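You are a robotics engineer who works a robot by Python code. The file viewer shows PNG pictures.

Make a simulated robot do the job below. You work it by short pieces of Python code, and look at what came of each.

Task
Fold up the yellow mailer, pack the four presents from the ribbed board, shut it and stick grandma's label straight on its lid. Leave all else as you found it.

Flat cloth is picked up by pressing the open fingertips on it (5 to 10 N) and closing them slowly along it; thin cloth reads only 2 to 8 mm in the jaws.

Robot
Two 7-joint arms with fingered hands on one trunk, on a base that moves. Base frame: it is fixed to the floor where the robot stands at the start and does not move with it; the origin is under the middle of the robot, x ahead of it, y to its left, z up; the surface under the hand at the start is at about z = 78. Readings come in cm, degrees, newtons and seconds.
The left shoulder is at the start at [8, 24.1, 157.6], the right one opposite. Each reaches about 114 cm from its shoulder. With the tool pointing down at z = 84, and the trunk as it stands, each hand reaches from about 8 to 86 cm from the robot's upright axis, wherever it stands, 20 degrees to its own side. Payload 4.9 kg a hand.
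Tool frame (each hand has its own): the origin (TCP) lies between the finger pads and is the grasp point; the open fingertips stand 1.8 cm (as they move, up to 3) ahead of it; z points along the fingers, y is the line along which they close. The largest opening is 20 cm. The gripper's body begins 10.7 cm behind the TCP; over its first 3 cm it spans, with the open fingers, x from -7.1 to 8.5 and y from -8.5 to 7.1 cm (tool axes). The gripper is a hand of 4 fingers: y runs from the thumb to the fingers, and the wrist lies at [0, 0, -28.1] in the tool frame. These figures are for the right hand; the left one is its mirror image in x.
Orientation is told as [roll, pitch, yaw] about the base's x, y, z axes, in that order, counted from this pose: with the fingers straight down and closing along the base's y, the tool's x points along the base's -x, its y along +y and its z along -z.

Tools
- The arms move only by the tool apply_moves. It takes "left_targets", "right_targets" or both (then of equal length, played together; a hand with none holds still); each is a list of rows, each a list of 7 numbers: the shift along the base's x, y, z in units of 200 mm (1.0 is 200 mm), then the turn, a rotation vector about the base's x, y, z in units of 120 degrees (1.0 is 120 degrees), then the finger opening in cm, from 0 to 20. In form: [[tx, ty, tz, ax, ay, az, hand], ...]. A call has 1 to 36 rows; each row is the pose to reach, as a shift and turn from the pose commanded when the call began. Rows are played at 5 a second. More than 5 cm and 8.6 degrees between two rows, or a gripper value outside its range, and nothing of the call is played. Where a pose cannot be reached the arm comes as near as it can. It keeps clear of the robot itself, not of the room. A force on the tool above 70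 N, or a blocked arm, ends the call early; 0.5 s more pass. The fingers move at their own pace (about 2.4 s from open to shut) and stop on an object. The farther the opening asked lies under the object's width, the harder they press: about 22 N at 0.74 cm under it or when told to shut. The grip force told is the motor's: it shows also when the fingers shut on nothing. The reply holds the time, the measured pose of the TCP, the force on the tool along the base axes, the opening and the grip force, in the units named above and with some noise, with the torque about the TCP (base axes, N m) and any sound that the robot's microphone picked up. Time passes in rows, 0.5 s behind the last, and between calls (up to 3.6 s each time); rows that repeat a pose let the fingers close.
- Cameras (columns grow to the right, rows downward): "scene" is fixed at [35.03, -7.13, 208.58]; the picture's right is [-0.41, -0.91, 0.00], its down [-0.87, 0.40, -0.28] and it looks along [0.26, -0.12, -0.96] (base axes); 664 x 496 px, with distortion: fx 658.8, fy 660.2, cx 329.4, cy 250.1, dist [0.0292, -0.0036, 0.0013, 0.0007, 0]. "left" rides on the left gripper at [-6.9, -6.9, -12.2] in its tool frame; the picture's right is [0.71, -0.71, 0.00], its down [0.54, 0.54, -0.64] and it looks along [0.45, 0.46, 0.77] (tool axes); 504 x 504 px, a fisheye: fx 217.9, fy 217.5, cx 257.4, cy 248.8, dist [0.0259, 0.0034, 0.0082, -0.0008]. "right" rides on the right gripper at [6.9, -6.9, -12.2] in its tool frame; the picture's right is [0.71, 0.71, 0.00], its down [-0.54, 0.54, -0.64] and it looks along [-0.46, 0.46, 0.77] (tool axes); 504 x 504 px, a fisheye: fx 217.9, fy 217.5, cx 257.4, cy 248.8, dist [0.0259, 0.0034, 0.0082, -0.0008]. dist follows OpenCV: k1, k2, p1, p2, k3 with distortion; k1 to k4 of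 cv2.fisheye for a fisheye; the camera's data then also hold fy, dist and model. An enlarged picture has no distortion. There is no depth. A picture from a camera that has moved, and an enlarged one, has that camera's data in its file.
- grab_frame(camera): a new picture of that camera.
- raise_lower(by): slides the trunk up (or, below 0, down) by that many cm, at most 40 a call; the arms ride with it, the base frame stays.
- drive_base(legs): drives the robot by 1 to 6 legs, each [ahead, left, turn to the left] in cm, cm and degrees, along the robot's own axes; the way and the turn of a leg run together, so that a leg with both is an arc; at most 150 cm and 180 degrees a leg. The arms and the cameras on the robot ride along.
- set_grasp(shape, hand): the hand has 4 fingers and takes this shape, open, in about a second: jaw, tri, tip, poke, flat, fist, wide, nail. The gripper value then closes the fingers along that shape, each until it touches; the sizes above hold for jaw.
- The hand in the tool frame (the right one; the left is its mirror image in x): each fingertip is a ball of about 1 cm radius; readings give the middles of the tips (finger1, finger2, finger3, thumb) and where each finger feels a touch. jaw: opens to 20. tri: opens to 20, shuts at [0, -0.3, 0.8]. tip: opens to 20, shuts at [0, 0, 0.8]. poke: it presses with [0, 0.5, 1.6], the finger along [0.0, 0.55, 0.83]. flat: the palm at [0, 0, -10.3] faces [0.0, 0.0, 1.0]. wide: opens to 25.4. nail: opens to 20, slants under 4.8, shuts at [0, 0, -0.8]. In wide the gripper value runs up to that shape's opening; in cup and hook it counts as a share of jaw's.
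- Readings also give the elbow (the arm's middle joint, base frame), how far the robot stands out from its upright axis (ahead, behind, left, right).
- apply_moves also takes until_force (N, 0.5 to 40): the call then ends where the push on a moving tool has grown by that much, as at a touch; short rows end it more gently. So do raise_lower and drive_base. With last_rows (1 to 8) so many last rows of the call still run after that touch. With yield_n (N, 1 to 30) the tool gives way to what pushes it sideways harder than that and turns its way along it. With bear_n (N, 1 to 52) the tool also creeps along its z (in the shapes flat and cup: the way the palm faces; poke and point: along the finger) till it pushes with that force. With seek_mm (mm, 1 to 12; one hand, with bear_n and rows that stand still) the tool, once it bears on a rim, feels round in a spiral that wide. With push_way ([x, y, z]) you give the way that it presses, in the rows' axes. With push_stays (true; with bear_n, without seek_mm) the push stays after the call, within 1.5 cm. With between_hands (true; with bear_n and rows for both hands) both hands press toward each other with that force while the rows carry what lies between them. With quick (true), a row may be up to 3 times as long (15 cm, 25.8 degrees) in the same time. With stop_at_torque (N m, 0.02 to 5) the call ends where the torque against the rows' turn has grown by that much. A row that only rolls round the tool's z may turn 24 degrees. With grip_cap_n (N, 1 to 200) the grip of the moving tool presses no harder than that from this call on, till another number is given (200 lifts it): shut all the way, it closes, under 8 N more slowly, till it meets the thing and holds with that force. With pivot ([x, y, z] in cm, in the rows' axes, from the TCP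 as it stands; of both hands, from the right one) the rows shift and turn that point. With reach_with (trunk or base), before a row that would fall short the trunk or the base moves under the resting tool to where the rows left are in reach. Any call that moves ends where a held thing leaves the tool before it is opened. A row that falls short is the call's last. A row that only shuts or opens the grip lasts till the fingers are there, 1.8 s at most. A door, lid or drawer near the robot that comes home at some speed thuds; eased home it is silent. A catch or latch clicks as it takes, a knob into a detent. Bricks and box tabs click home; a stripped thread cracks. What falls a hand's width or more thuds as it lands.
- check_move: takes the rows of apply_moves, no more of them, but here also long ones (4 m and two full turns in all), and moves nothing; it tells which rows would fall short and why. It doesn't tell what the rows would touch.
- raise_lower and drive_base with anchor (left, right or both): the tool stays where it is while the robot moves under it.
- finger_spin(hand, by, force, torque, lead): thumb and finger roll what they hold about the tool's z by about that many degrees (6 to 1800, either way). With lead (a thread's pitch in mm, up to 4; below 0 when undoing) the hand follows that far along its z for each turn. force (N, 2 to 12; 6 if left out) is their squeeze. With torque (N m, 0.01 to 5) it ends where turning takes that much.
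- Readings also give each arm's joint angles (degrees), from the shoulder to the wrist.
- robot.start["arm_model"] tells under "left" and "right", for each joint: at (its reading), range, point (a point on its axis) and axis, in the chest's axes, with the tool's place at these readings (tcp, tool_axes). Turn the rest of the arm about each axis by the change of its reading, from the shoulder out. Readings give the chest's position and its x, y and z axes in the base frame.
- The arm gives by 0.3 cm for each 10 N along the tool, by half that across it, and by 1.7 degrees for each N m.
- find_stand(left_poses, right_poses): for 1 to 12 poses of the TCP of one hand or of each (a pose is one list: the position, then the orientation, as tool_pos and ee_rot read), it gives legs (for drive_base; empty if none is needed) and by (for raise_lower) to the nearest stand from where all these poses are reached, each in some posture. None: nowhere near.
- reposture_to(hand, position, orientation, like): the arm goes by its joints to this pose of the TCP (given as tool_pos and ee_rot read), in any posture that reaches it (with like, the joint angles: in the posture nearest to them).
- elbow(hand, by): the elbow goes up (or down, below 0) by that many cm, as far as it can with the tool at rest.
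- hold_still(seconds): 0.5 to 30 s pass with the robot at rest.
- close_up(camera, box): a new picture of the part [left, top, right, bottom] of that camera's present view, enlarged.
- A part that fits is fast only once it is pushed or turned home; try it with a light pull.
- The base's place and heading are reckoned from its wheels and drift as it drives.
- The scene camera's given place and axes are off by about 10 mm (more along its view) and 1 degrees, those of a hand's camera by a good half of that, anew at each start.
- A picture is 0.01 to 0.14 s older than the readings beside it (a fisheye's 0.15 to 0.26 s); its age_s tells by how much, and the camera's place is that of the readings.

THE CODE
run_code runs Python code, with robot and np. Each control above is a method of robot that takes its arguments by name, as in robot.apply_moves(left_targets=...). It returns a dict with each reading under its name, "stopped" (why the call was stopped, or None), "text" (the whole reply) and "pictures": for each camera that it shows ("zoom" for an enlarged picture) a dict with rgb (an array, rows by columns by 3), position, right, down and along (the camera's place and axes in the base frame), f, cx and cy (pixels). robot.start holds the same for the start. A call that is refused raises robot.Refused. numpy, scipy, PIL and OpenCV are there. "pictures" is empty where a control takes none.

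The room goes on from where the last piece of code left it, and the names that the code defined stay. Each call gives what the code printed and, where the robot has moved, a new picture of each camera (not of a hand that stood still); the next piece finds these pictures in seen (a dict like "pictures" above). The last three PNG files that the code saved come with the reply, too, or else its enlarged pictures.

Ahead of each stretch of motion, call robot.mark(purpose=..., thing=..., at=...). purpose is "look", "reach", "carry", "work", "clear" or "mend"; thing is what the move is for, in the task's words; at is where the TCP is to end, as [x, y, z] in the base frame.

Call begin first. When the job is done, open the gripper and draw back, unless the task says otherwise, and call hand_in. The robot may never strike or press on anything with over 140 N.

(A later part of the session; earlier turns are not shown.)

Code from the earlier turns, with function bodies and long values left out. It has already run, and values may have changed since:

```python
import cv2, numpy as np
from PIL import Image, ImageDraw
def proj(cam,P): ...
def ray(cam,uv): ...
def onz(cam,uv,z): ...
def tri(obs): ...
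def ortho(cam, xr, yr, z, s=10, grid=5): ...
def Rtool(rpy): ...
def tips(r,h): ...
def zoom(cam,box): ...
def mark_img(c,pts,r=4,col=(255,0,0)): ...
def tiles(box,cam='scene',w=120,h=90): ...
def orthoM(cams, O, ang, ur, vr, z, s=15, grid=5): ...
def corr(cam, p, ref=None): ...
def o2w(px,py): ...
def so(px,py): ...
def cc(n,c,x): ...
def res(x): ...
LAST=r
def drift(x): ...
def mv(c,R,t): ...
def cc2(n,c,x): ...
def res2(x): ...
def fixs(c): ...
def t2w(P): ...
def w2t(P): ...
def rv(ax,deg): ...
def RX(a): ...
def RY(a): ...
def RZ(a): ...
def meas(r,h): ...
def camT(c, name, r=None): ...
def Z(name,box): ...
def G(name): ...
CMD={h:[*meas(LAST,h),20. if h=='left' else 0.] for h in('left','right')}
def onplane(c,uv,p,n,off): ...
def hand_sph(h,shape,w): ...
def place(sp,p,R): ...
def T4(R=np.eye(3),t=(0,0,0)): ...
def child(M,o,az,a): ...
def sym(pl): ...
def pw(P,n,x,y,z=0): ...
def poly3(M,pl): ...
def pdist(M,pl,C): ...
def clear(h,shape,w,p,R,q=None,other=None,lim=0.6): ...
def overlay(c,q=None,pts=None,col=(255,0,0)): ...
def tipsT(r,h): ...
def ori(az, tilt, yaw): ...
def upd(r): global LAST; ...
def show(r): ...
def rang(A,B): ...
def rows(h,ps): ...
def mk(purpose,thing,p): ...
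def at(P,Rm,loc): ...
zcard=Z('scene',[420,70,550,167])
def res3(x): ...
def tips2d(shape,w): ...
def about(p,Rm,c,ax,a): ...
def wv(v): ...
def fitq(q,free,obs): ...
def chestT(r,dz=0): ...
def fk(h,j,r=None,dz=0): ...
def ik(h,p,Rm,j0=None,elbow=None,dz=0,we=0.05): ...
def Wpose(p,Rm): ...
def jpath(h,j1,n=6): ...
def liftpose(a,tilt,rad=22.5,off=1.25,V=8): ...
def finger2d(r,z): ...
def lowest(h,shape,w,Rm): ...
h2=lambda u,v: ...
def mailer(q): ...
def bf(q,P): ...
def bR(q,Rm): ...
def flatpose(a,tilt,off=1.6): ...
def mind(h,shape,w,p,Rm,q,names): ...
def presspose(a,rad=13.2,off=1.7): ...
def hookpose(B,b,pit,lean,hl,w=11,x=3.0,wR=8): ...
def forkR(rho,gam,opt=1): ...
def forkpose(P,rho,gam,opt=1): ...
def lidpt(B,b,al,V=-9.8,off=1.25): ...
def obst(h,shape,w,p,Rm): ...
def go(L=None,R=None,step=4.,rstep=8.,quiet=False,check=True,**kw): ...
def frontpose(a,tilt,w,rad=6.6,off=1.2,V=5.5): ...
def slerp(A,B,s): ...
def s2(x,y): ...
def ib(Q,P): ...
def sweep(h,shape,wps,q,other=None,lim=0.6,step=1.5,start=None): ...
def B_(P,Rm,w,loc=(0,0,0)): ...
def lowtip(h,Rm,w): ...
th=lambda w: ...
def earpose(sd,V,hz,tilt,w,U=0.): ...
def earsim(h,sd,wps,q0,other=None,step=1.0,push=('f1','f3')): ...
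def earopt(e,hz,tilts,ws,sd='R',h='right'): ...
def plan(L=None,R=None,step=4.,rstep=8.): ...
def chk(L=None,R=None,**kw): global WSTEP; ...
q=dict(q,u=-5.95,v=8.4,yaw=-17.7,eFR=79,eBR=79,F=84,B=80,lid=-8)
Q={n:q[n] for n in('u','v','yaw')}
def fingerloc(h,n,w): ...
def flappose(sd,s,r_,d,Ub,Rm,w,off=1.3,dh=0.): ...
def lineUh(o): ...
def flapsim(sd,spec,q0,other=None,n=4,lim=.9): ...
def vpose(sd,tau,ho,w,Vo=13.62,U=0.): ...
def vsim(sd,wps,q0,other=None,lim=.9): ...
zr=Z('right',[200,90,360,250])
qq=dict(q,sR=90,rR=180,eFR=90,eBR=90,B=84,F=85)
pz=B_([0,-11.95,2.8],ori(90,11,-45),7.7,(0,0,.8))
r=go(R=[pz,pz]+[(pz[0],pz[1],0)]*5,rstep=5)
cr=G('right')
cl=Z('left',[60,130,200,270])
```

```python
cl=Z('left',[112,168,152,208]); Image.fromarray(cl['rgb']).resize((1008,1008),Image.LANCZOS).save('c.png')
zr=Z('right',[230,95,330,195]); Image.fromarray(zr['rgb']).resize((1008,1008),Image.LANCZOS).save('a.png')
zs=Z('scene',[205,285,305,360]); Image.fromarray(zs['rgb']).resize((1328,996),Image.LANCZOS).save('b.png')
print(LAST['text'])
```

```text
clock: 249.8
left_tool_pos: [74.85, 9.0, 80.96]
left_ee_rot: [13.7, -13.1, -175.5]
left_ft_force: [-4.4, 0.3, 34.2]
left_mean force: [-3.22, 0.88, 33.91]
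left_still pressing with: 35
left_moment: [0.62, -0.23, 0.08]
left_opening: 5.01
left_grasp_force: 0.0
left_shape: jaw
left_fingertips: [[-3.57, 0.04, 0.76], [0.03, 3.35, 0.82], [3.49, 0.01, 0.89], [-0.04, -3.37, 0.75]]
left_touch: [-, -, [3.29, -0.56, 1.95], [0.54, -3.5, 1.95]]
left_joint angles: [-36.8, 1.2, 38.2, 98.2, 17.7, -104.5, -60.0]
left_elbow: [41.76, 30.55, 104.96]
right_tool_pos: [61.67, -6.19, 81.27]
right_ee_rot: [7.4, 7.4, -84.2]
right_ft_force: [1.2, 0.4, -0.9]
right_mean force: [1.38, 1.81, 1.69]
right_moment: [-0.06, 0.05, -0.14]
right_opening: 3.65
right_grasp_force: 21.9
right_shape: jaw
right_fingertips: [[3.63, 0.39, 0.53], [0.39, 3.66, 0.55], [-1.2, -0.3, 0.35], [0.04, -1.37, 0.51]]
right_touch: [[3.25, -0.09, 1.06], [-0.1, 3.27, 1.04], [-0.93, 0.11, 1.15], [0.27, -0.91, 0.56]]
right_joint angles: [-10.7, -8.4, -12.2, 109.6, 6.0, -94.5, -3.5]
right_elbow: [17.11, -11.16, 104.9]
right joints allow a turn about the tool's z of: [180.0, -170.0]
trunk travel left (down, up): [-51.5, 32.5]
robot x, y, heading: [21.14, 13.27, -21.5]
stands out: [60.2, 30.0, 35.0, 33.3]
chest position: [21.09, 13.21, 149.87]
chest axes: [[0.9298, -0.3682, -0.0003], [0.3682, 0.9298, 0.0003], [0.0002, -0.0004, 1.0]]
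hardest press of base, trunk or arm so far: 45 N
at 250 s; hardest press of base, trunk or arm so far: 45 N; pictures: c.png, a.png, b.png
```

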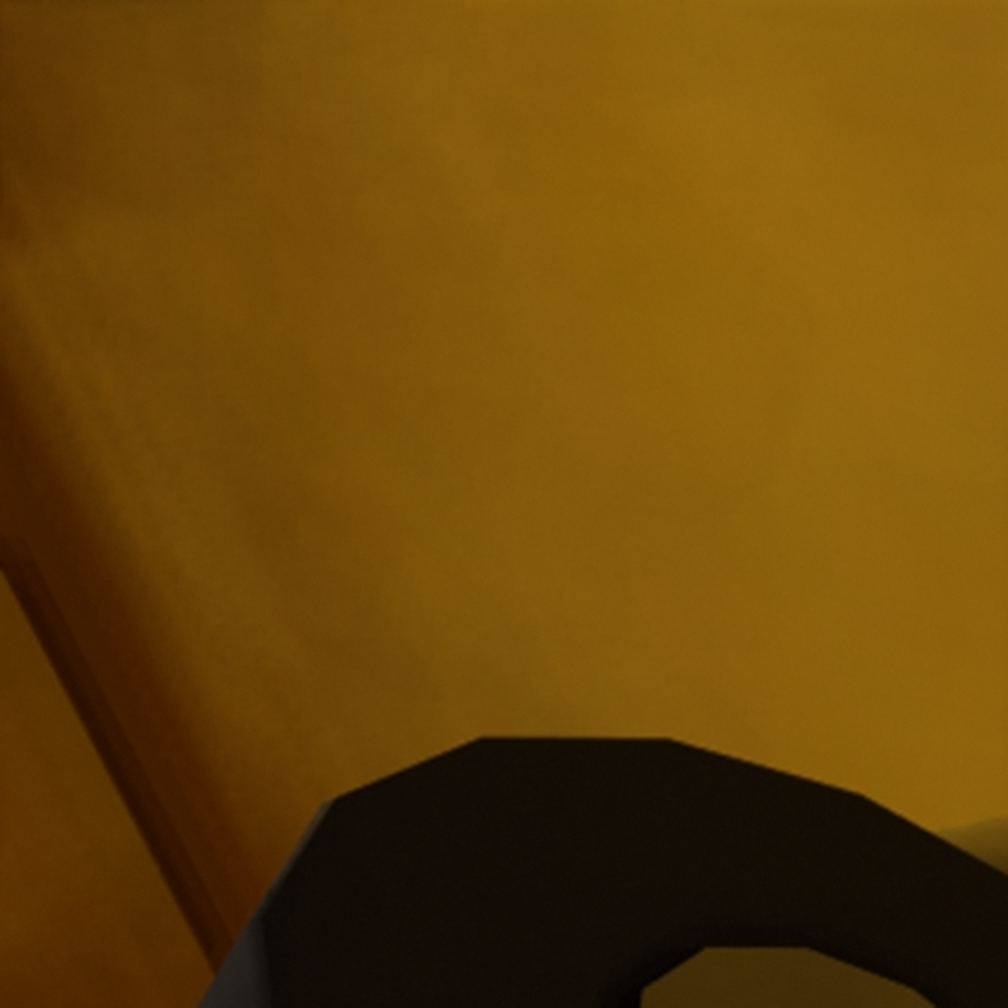

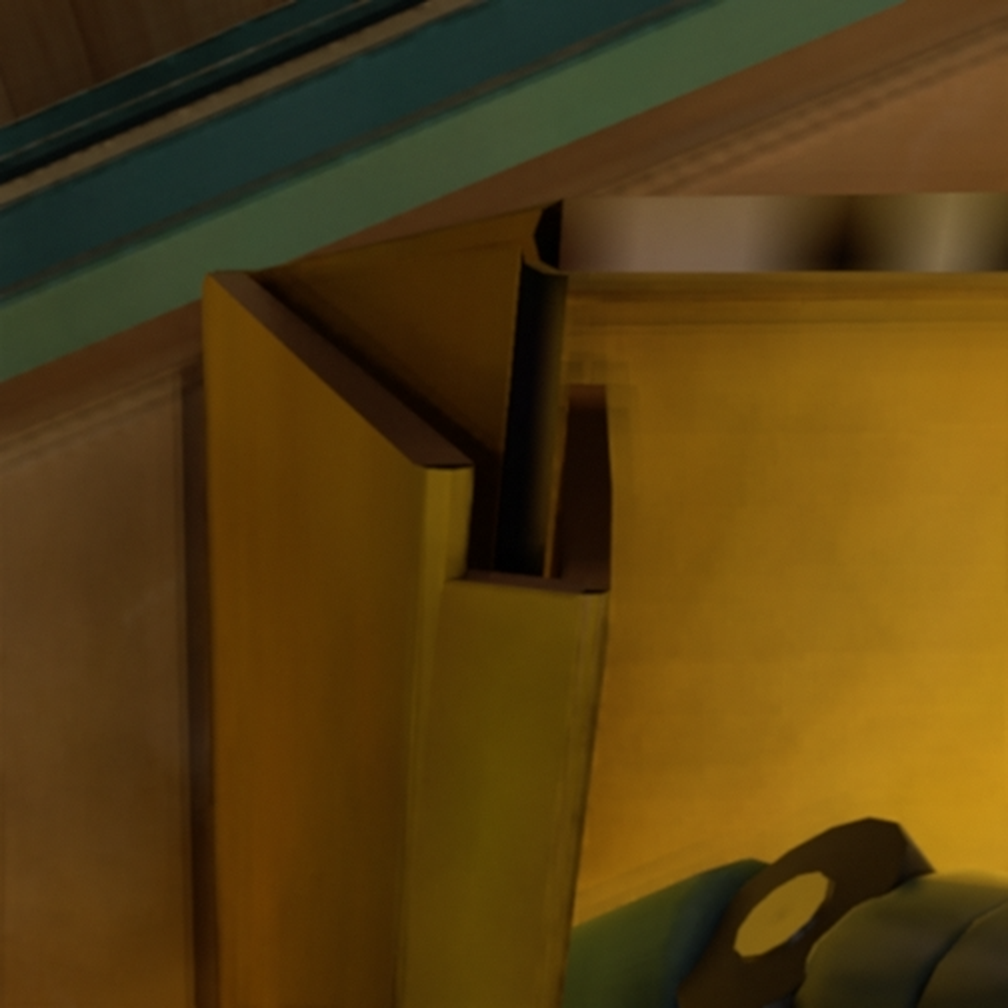

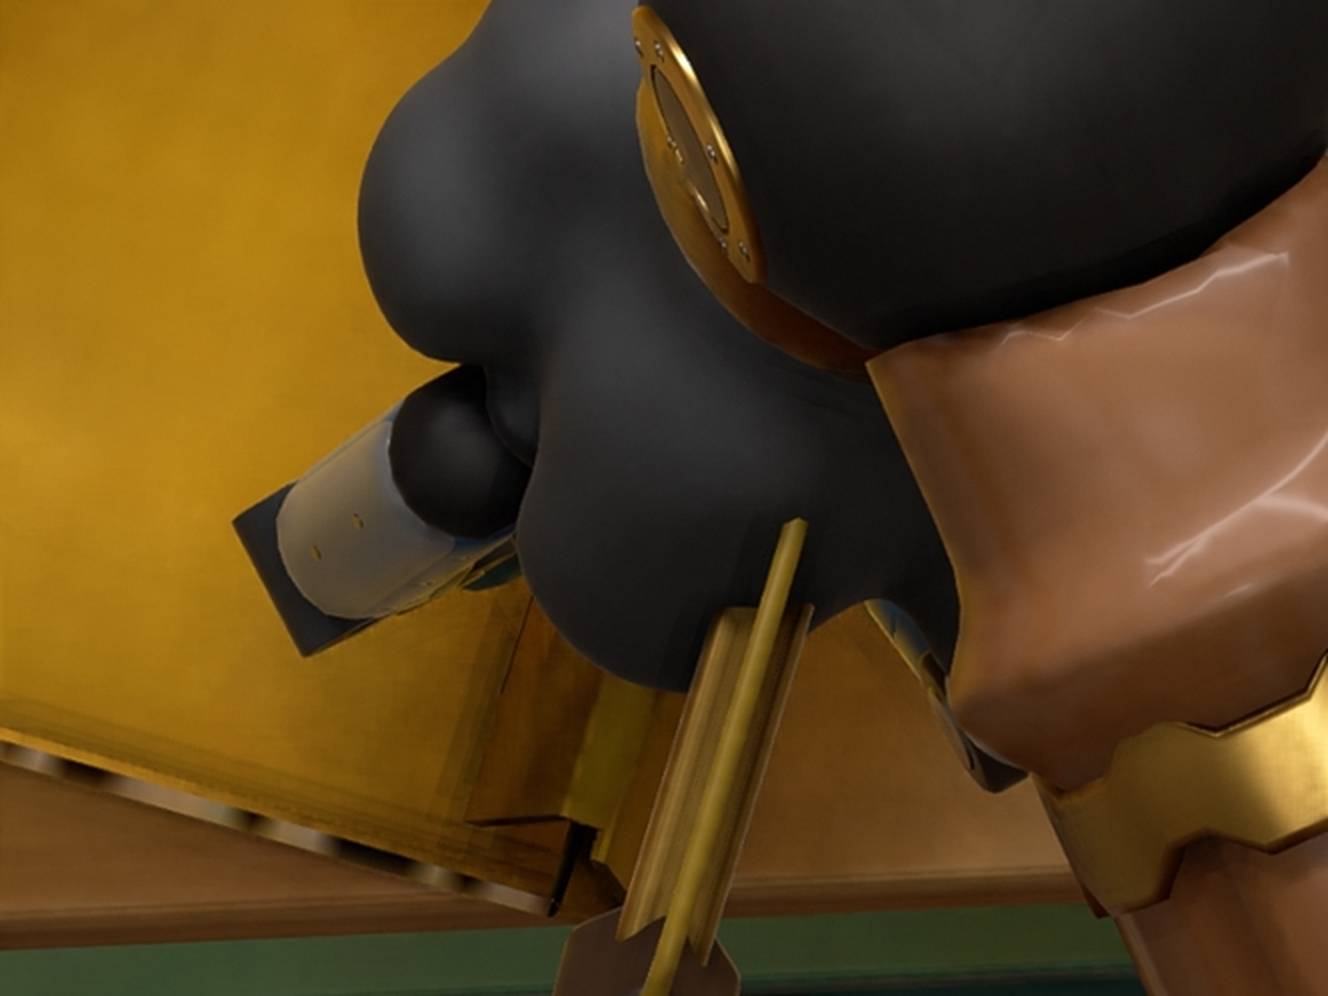

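```python
pz=B_([0,-13.0,2.7],ori(90,13,-45),0,(0,0,.8))
mk('work','yellow mailer (right inner panel)',pz[0])
r=go(R=[pz,pz,pz],step=.22,until_force=16)
print(r['right_fingertips']); print(ib(Q,tipsT(r,'right')))
zr=Z('right',[230,95,330,195]); Image.fromarray(zr['rgb']).resize((1008,1008),Image.LANCZOS).save('a.png')
cl=Z('left',[60,130,200,270]); Image.fromarray(cl['rgb']).resize((1008,1008),Image.LANCZOS).save('c.png')
```

```text
t 251.6 stopped: stopped in row 6 (right hand): the force on the tool changed by as much as was asked; the commanded pose now lies on the row's line, as far along as the tool got trunk 149.87
left jaw p [-3.01 15.72  3.  ] z [-0.09 -0.31 -0.95] y [ 0.48 -0.85  0.23] F [-4.16 -0.9  34.7 ] w 4.96 g 0.0 
    j [-36.8, 1.2, 38.2, 98.1, 17.8, -104.6, -60.0] elbow [-41.91  23.4   27.23]
right jaw p [-9.77 -3.51  3.28] z [ 0.06  0.2  -0.98] y [0.88 0.44 0.15] F [0.66 3.49 0.1 ] w 3.69 g 21.7 
    j [-10.0, -9.4, -11.4, 110.2, 7.8, -93.1, -5.2] elbow [-50.04 -23.95  26.9 ]
  > left_still pressing with: 35
  > left_touch: [-, -, [3.29, -0.49, 1.92], [0.58, -3.47, 1.93]]
  > right_touch: [[3.33, 0.02, 0.63], [0.01, 3.18, 0.6], [-0.74, 0.0, 1.05], [0.21, -0.83, 0.53]]
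  > right joints allow a turn about the tool's z of: [180.0, -170.0]
  > hardest press of base, trunk or arm so far: 45 N
  > stopped in row 6 (right hand): the force on the tool changed by as much as was asked; the commanded pose now lies on the row's line, as far along as the tool got
[[3.87, 0.49, 0.63], [0.54, 3.69, 0.44], [-1.2, -0.3, 0.35], [-0.08, -1.22, 0.41]]
[[ -2.41  -9.36   3.33]
 [  2.21  -9.5    3.49]
 [  0.62 -13.47   2.71]
 [ -0.83 -13.32   2.69]]
at 252 s; hardest press of base, trunk or arm so far: 45 N; pictures: scene, a.png, c.png
```

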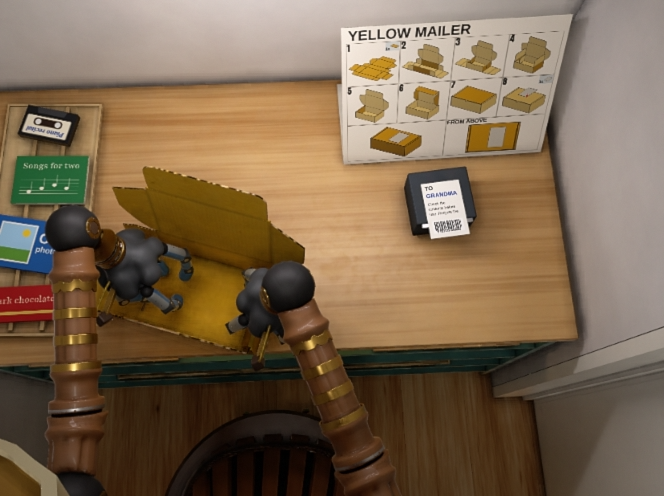

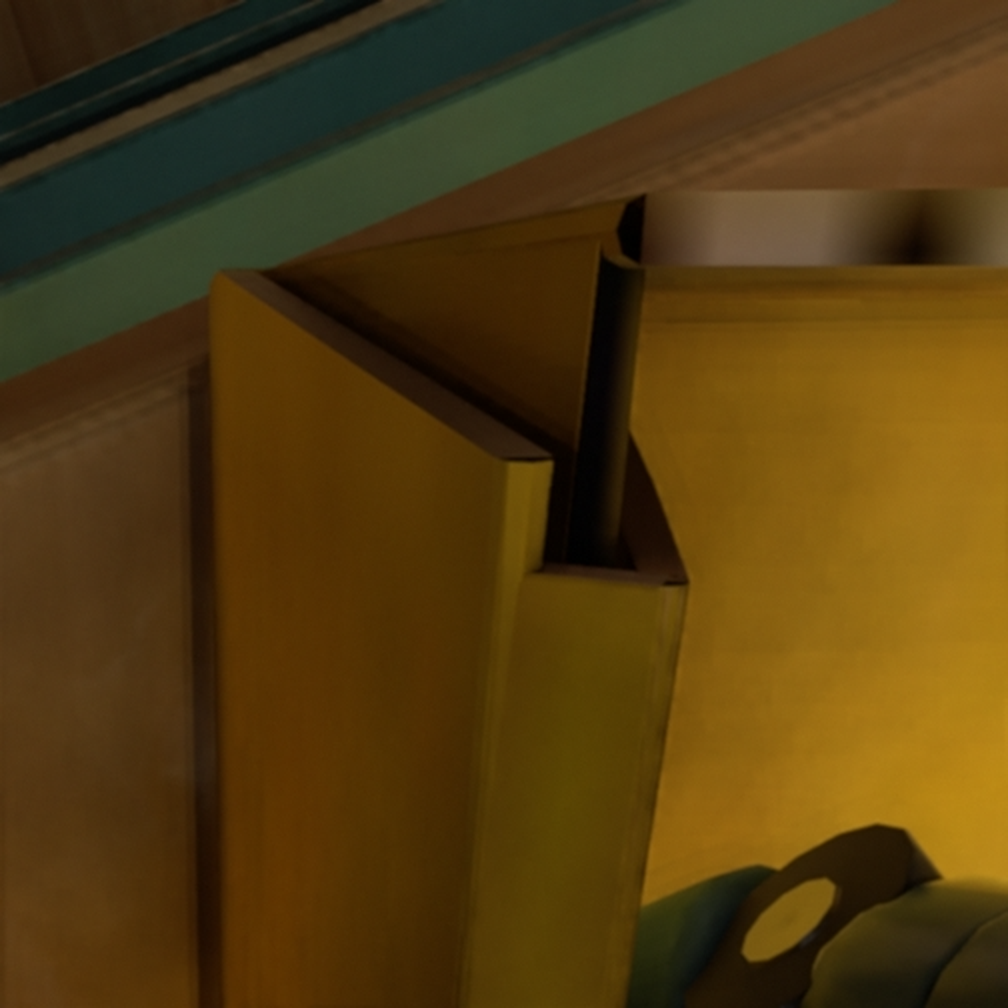

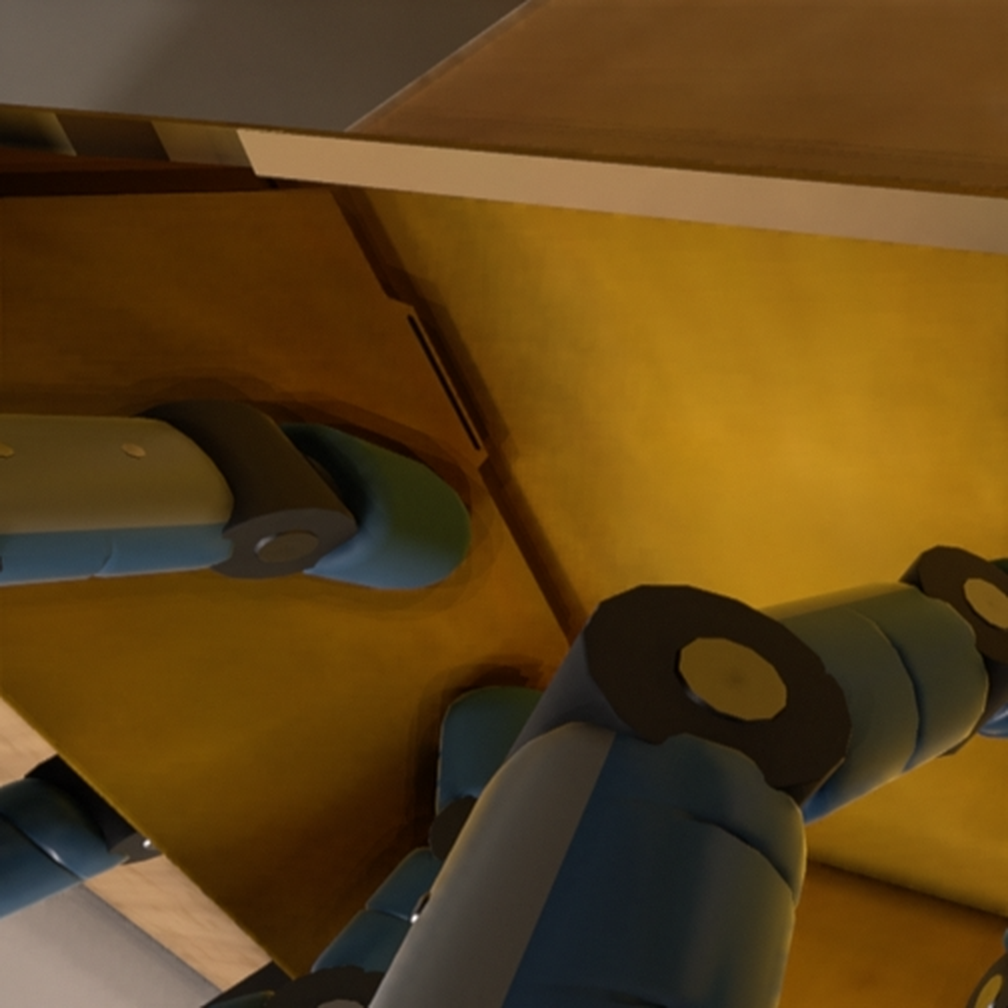

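```python
cf=G('left'); qq=dict(q,sR=90,rR=162,eFR=90,eBR=90,B=84,F=85); P=mailer(qq)
u,v=proj(cf,pw(P,'iR',7.9,-4.6)); print(u,v)
ct=Z('left',[u-22,v-22,u+22,v+22]); 
im=np.clip((ct['rgb']/255.)**0.6*300,0,255).astype(np.uint8); Image.fromarray(im).resize((1008,1008),Image.LANCZOS).save('a.png')
overlay(ct,qq).resize((1008,1008),Image.LANCZOS).save('b.png')
overlay(zr,qq).resize((1008,1008),Image.LANCZOS).save('c.png'); print(ib(Q,ct['position']),ib(Q,zr['position']))
```

```text
104.97530319810812 157.07864355111616
[-9.2  11.37 13.67] [ -9.62 -15.09  15.4 ]
at 252 s; hardest press of base, trunk or arm so far: 45 N; pictures: a.png, b.png, c.png
```

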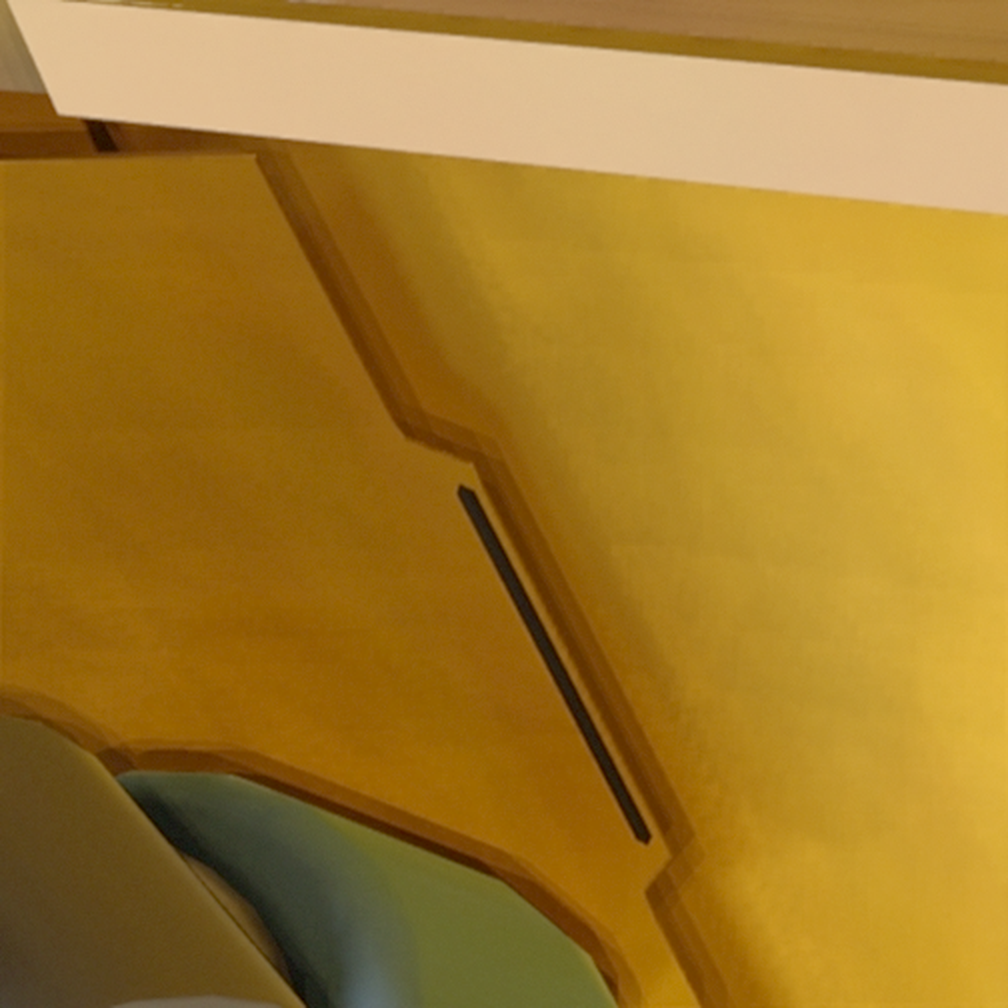

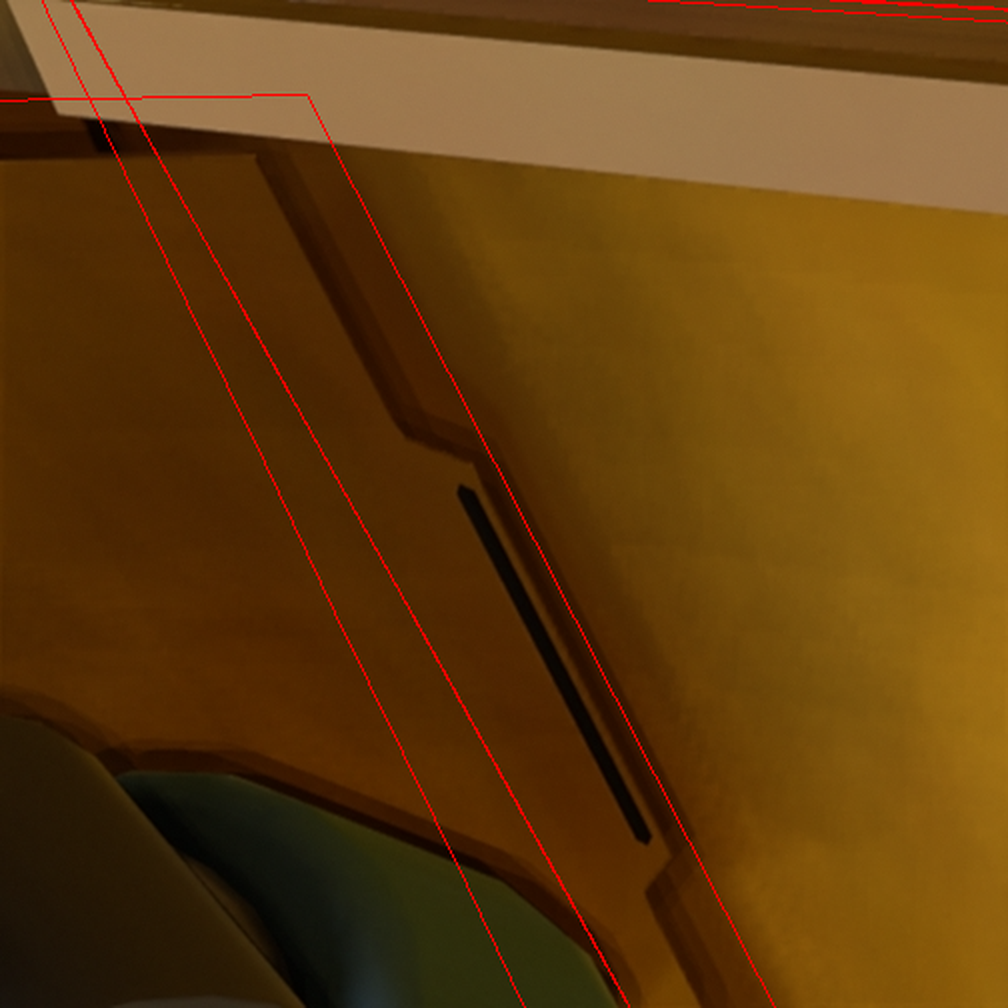

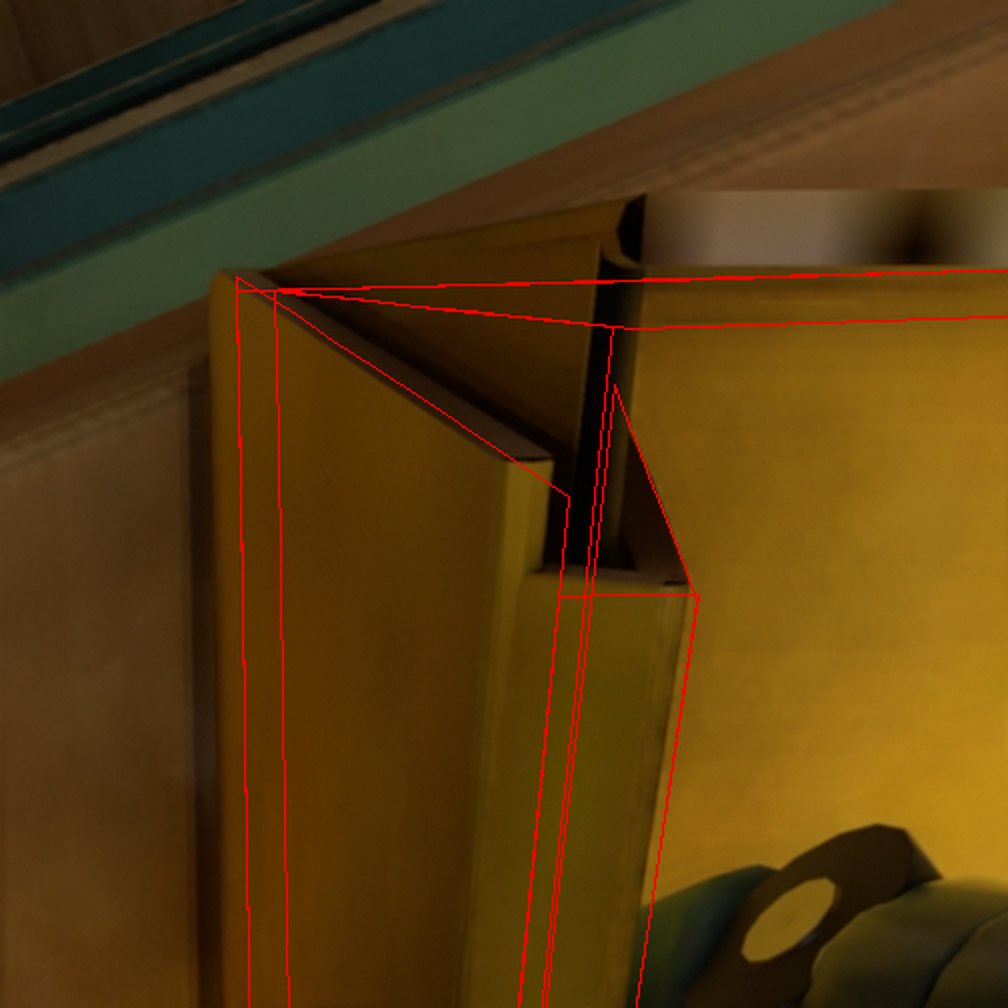

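```python
cg=G('right'); u,v=proj(cg,pw(P,'tR',.3,7.0)); print(u,v)
zb=Z('right',[u-30,v-45,u+30,v+15]); br=lambda c:Image.fromarray(np.clip((c['rgb']/255.)**0.6*300,0,255).astype(np.uint8))
br(zb).resize((1008,1008),Image.LANCZOS).save('a.png')
u,v=proj(cf,pw(P,'iR',4,7)); zc=Z('left',[u-45,v-45,u+45,v+45]); br(zc).resize((1008,1008),Image.LANCZOS).save('b.png')
br(zcard).resize((1328,996),Image.LANCZOS).save('c.png')
```

```text
275.62939048712684 339.5645403568486
at 252 s; hardest press of base, trunk or arm so far: 45 N; pictures: a.png, b.png, c.png
```

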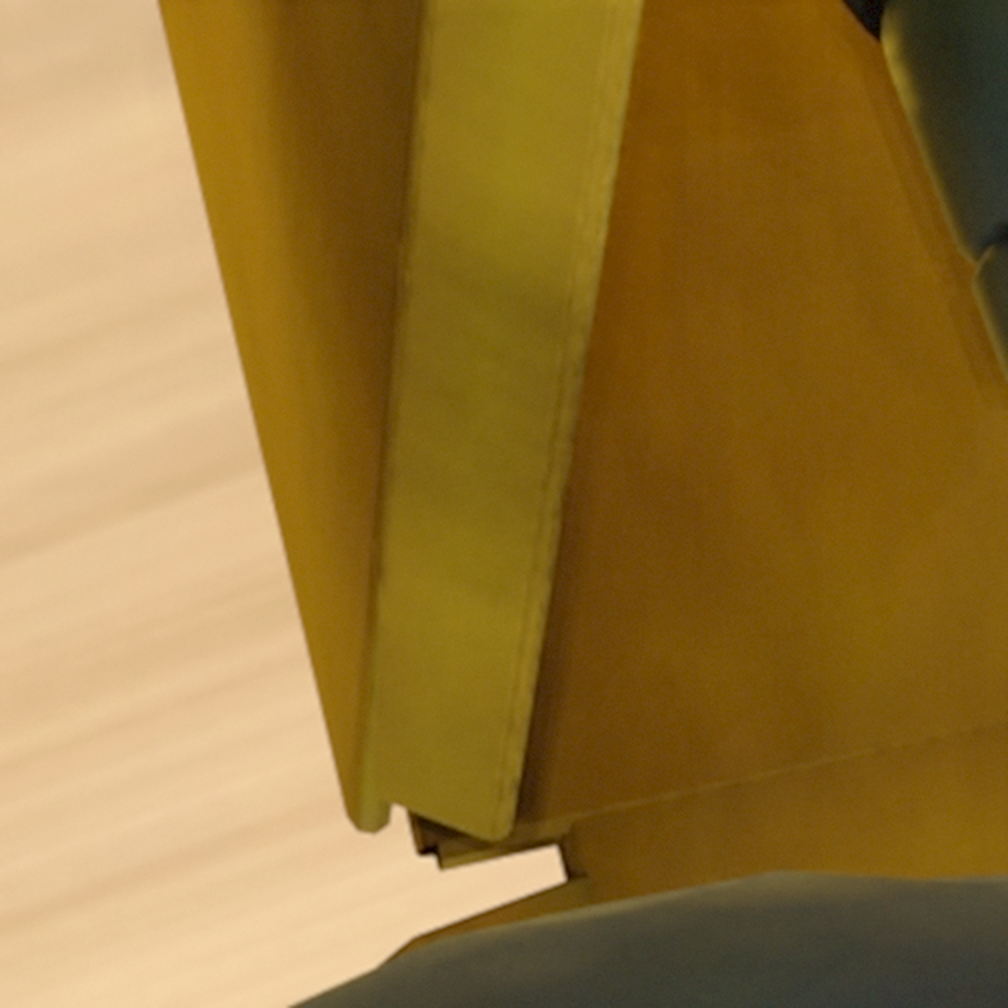

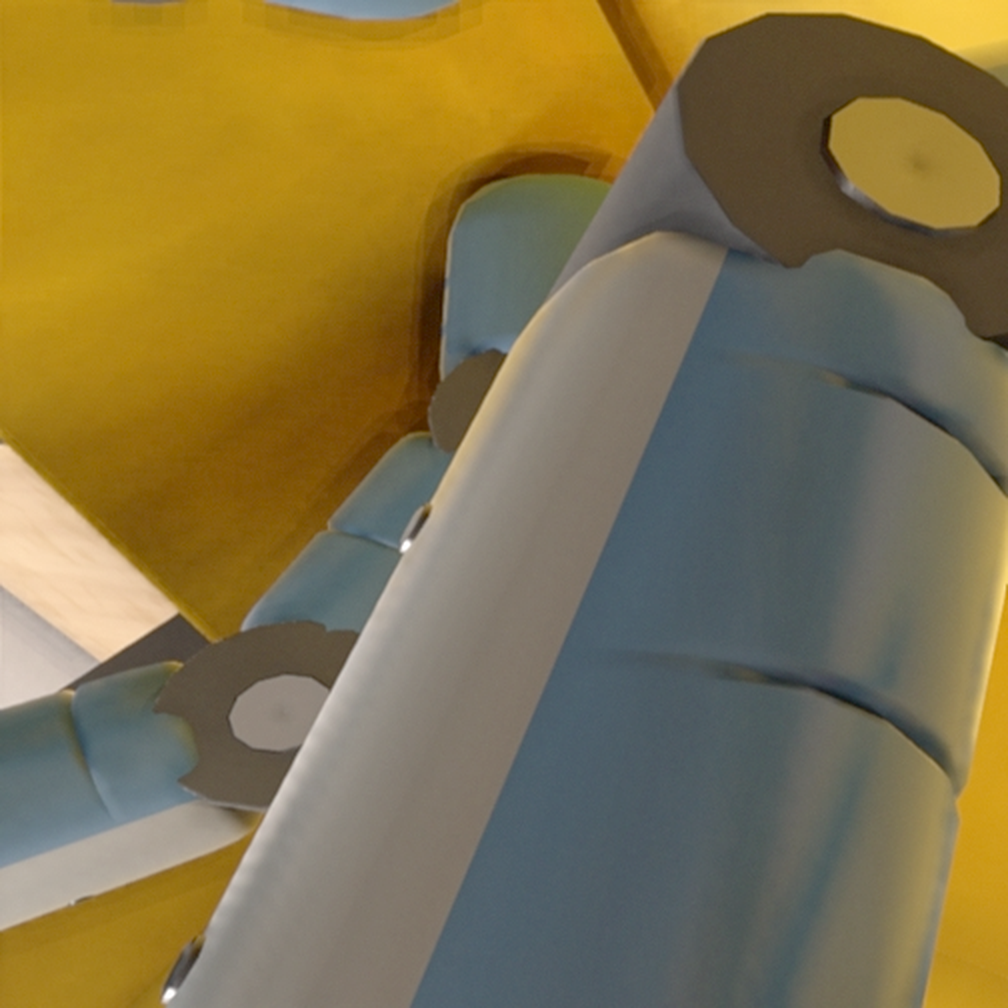

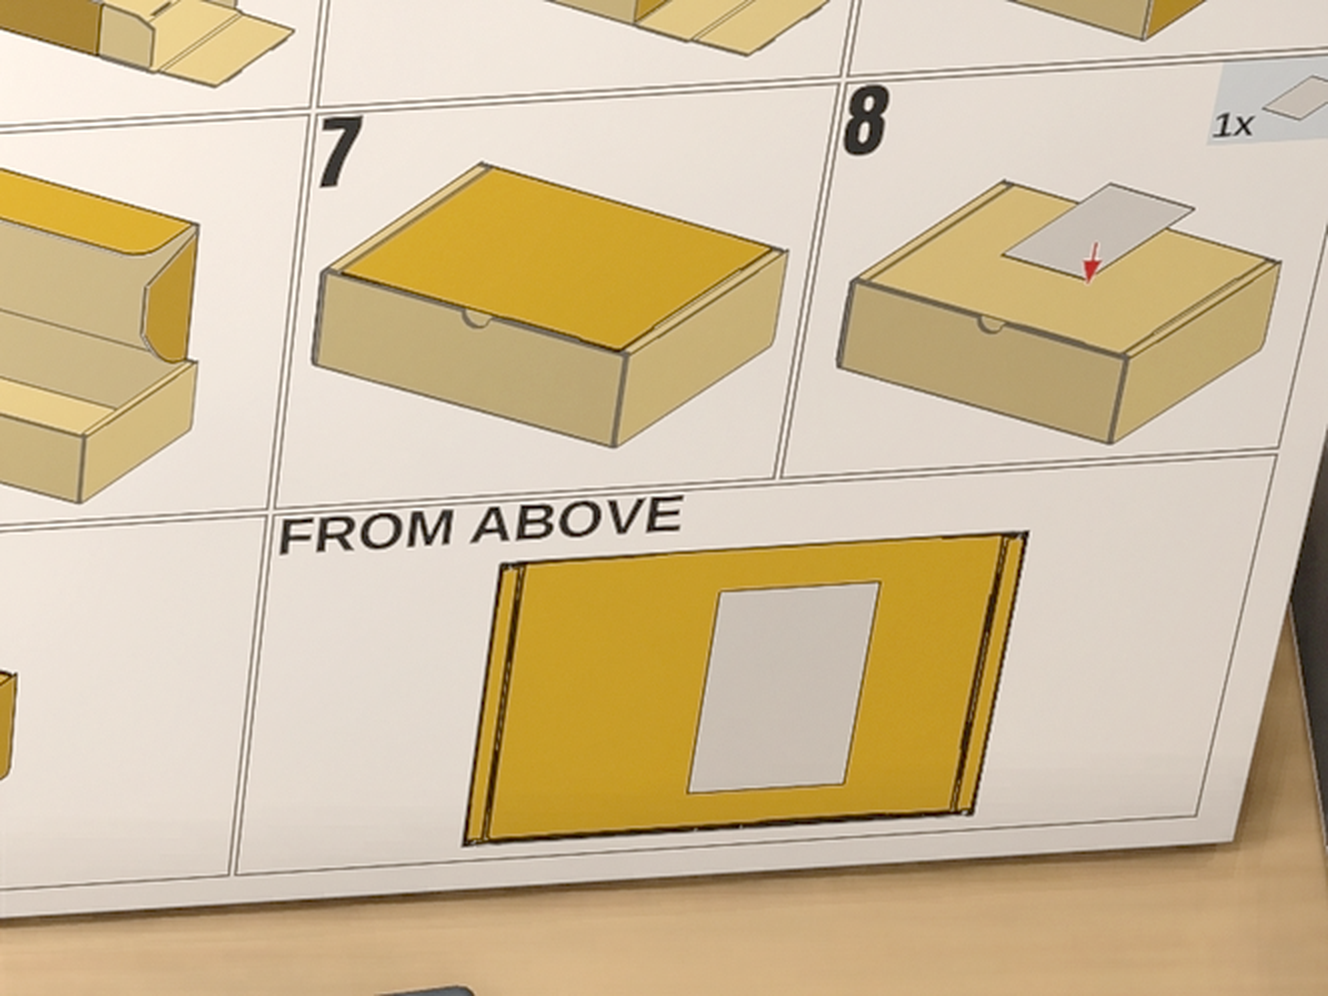

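```python
pa=B_([0,-12.3,1.95],ori(90,2,-45),0,(0,0,.8)); pb=B_([0,-13.1,2.35],ori(90,18,-45),0,(0,0,.8))
print(ib(Q,CMD['right'][0]),ib(Q,pa[0]))
mk('work','yellow mailer (right inner panel)',pa[0])
r=go(R=[pa,pa],step=.25,rstep=3,until_force=30)
print(r['right_fingertips']); print(ib(Q,tipsT(r,'right')))
ct2=Z('left',[105-22,157-22,105+22,157+22]); br(ct2).resize((1008,1008),Image.LANCZOS).save('a.png')
```

```text
[ -0.01 -12.57   3.29] [ -0.   -12.33   2.75]
t 253.1 stopped: None trunk 149.74
left jaw p [-3.01 15.7   3.  ] z [-0.09 -0.31 -0.95] y [ 0.47 -0.85  0.23] F [-4.04 -2.57 34.1 ] w 4.97 g 0.1 
    j [-36.8, 1.3, 38.2, 98.1, 17.8, -104.5, -60.1] elbow [-41.72  23.32  27.12]
right jaw p [-9.61 -3.4   3.43] z [ 0.03  0.05 -1.  ] y [0.89 0.46 0.05] F [-1.19 -0.26  9.  ] w 3.76 g 21.8 
    j [-12.6, -5.3, -14.3, 107.1, 0.8, -99.4, -0.6] elbow [-47.3  -23.37  27.  ]
  > left_still pressing with: 35
  > left_touch: [-, -, [3.27, -0.59, 1.89], [0.6, -3.53, 1.92]]
  > right_touch: [[3.35, -0.01, 1.39], [-0.09, 3.18, 1.29], [-0.57, -0.17, 0.37], [0.2, -0.91, 0.44]]
  > right joints allow a turn about the tool's z of: [170.0, -170.0]
  > hardest press of base, trunk or arm so far: 45 N
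[[3.56, 0.5, 0.46], [0.34, 3.52, 0.36], [-1.06, -0.37, 0.4], [-0.05, -1.37, 0.43]]
[[ -2.07  -9.47   3.12]
 [  2.34  -9.6    3.25]
 [  0.59 -13.34   2.98]
 [ -0.83 -13.33   2.94]]
at 253 s; hardest press of base, trunk or arm so far: 45 N; pictures: scene, right, a.png
```

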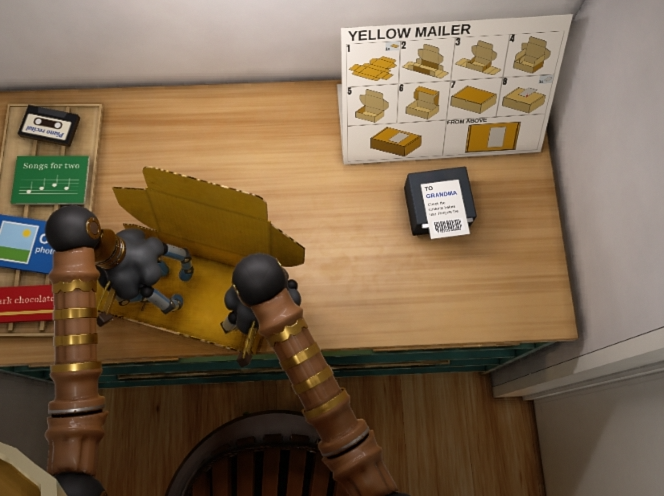

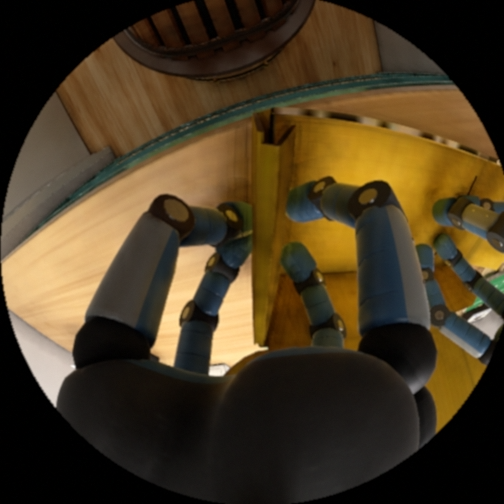

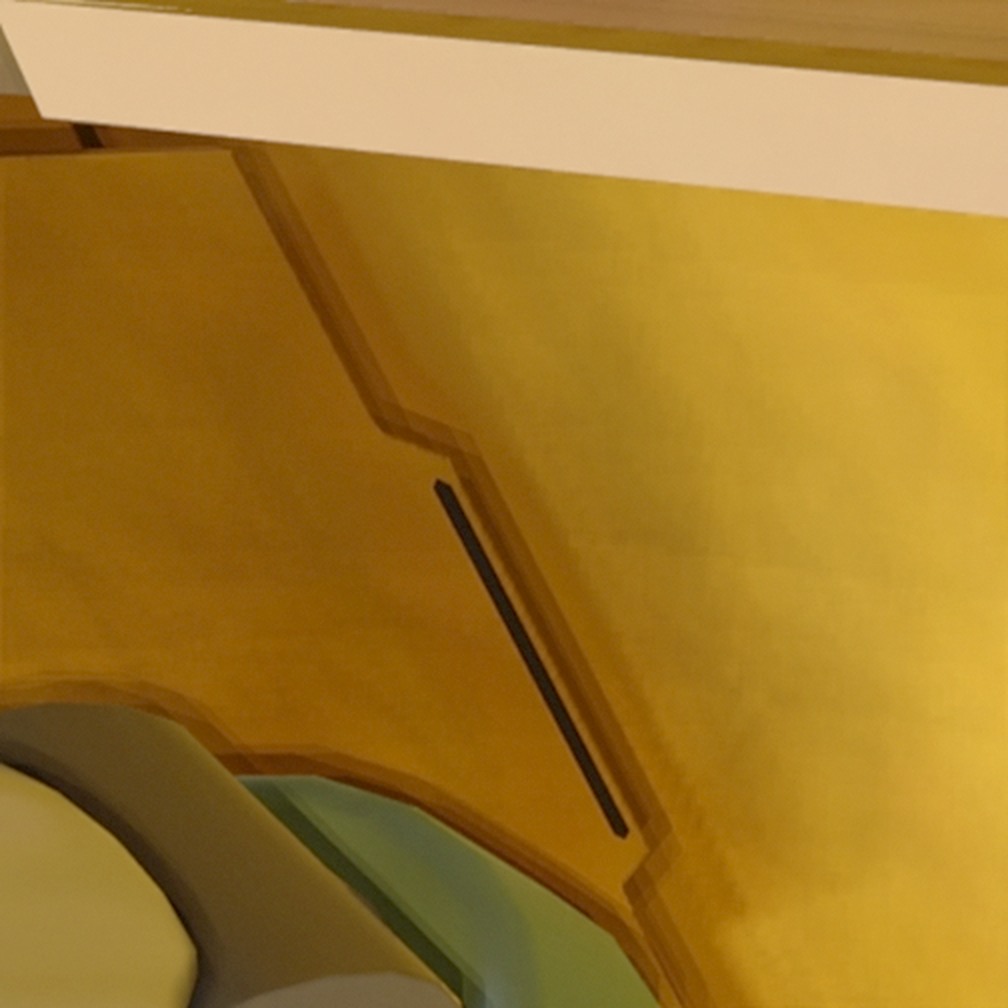

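```python
pb=B_([0,-12.8,2.6],ori(90,22,-45),0,(0,0,.8)); pc=B_([0,-13.9,2.6],ori(90,24,-45),0,(0,0,.8))
mk('work','yellow mailer (right inner panel)',pc[0])
r=go(R=[pb,pc,pc],step=.25,rstep=3.5,until_force=32)
print(r['right_fingertips']); print(ib(Q,tipsT(r,'right')))
ct2=Z('left',[105-22,157-22,105+22,157+22]); br(ct2).resize((1008,1008),Image.LANCZOS).save('a.png')
cr=G('right'); overlay(cr,qq).resize((1008,1008),Image.LANCZOS).save('b.png')
```

```text
t 255.9 stopped: None trunk 149.73
left jaw p [-3.01 15.59  2.98] z [-0.09 -0.32 -0.94] y [ 0.47 -0.85  0.24] F [-4.09 -8.4  32.2 ] w 4.96 g 0.0 
    j [-36.8, 1.2, 38.2, 98.1, 18.4, -104.3, -60.0] elbow [-41.87  23.53  27.4 ]
right jaw p [-10.01  -4.6    3.01] z [ 0.12  0.36 -0.93] y [0.87 0.41 0.27] F [ 7.67 17.02  0.6 ] w 3.57 g 22.0 
    j [-6.8, -14.1, -7.3, 112.0, 17.0, -86.1, -12.7] elbow [-53.47 -24.73  27.25]
  > left_still pressing with: 35
  > left_touch: [-, -, [3.21, -0.36, 1.84], [0.58, -3.31, 1.84]]
  > right_touch: [[3.28, 0.46, 0.49], [0.17, 3.22, 0.56], -, -]
  > right joints allow a turn about the tool's z of: [160.0, -170.0]
  > hardest press of base, trunk or arm so far: 45 N
[[3.74, 0.85, 0.63], [0.77, 3.79, 0.61], [-1.01, -0.09, 0.17], [0.01, -0.99, 0.26]]
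[[ -1.94 -10.36   3.65]
 [  2.23 -10.41   3.66]
 [  0.73 -14.28   2.56]
 [ -0.62 -14.16   2.51]]
at 256 s; hardest press of base, trunk or arm so far: 45 N; pictures: scene, right, a.png, b.png
```

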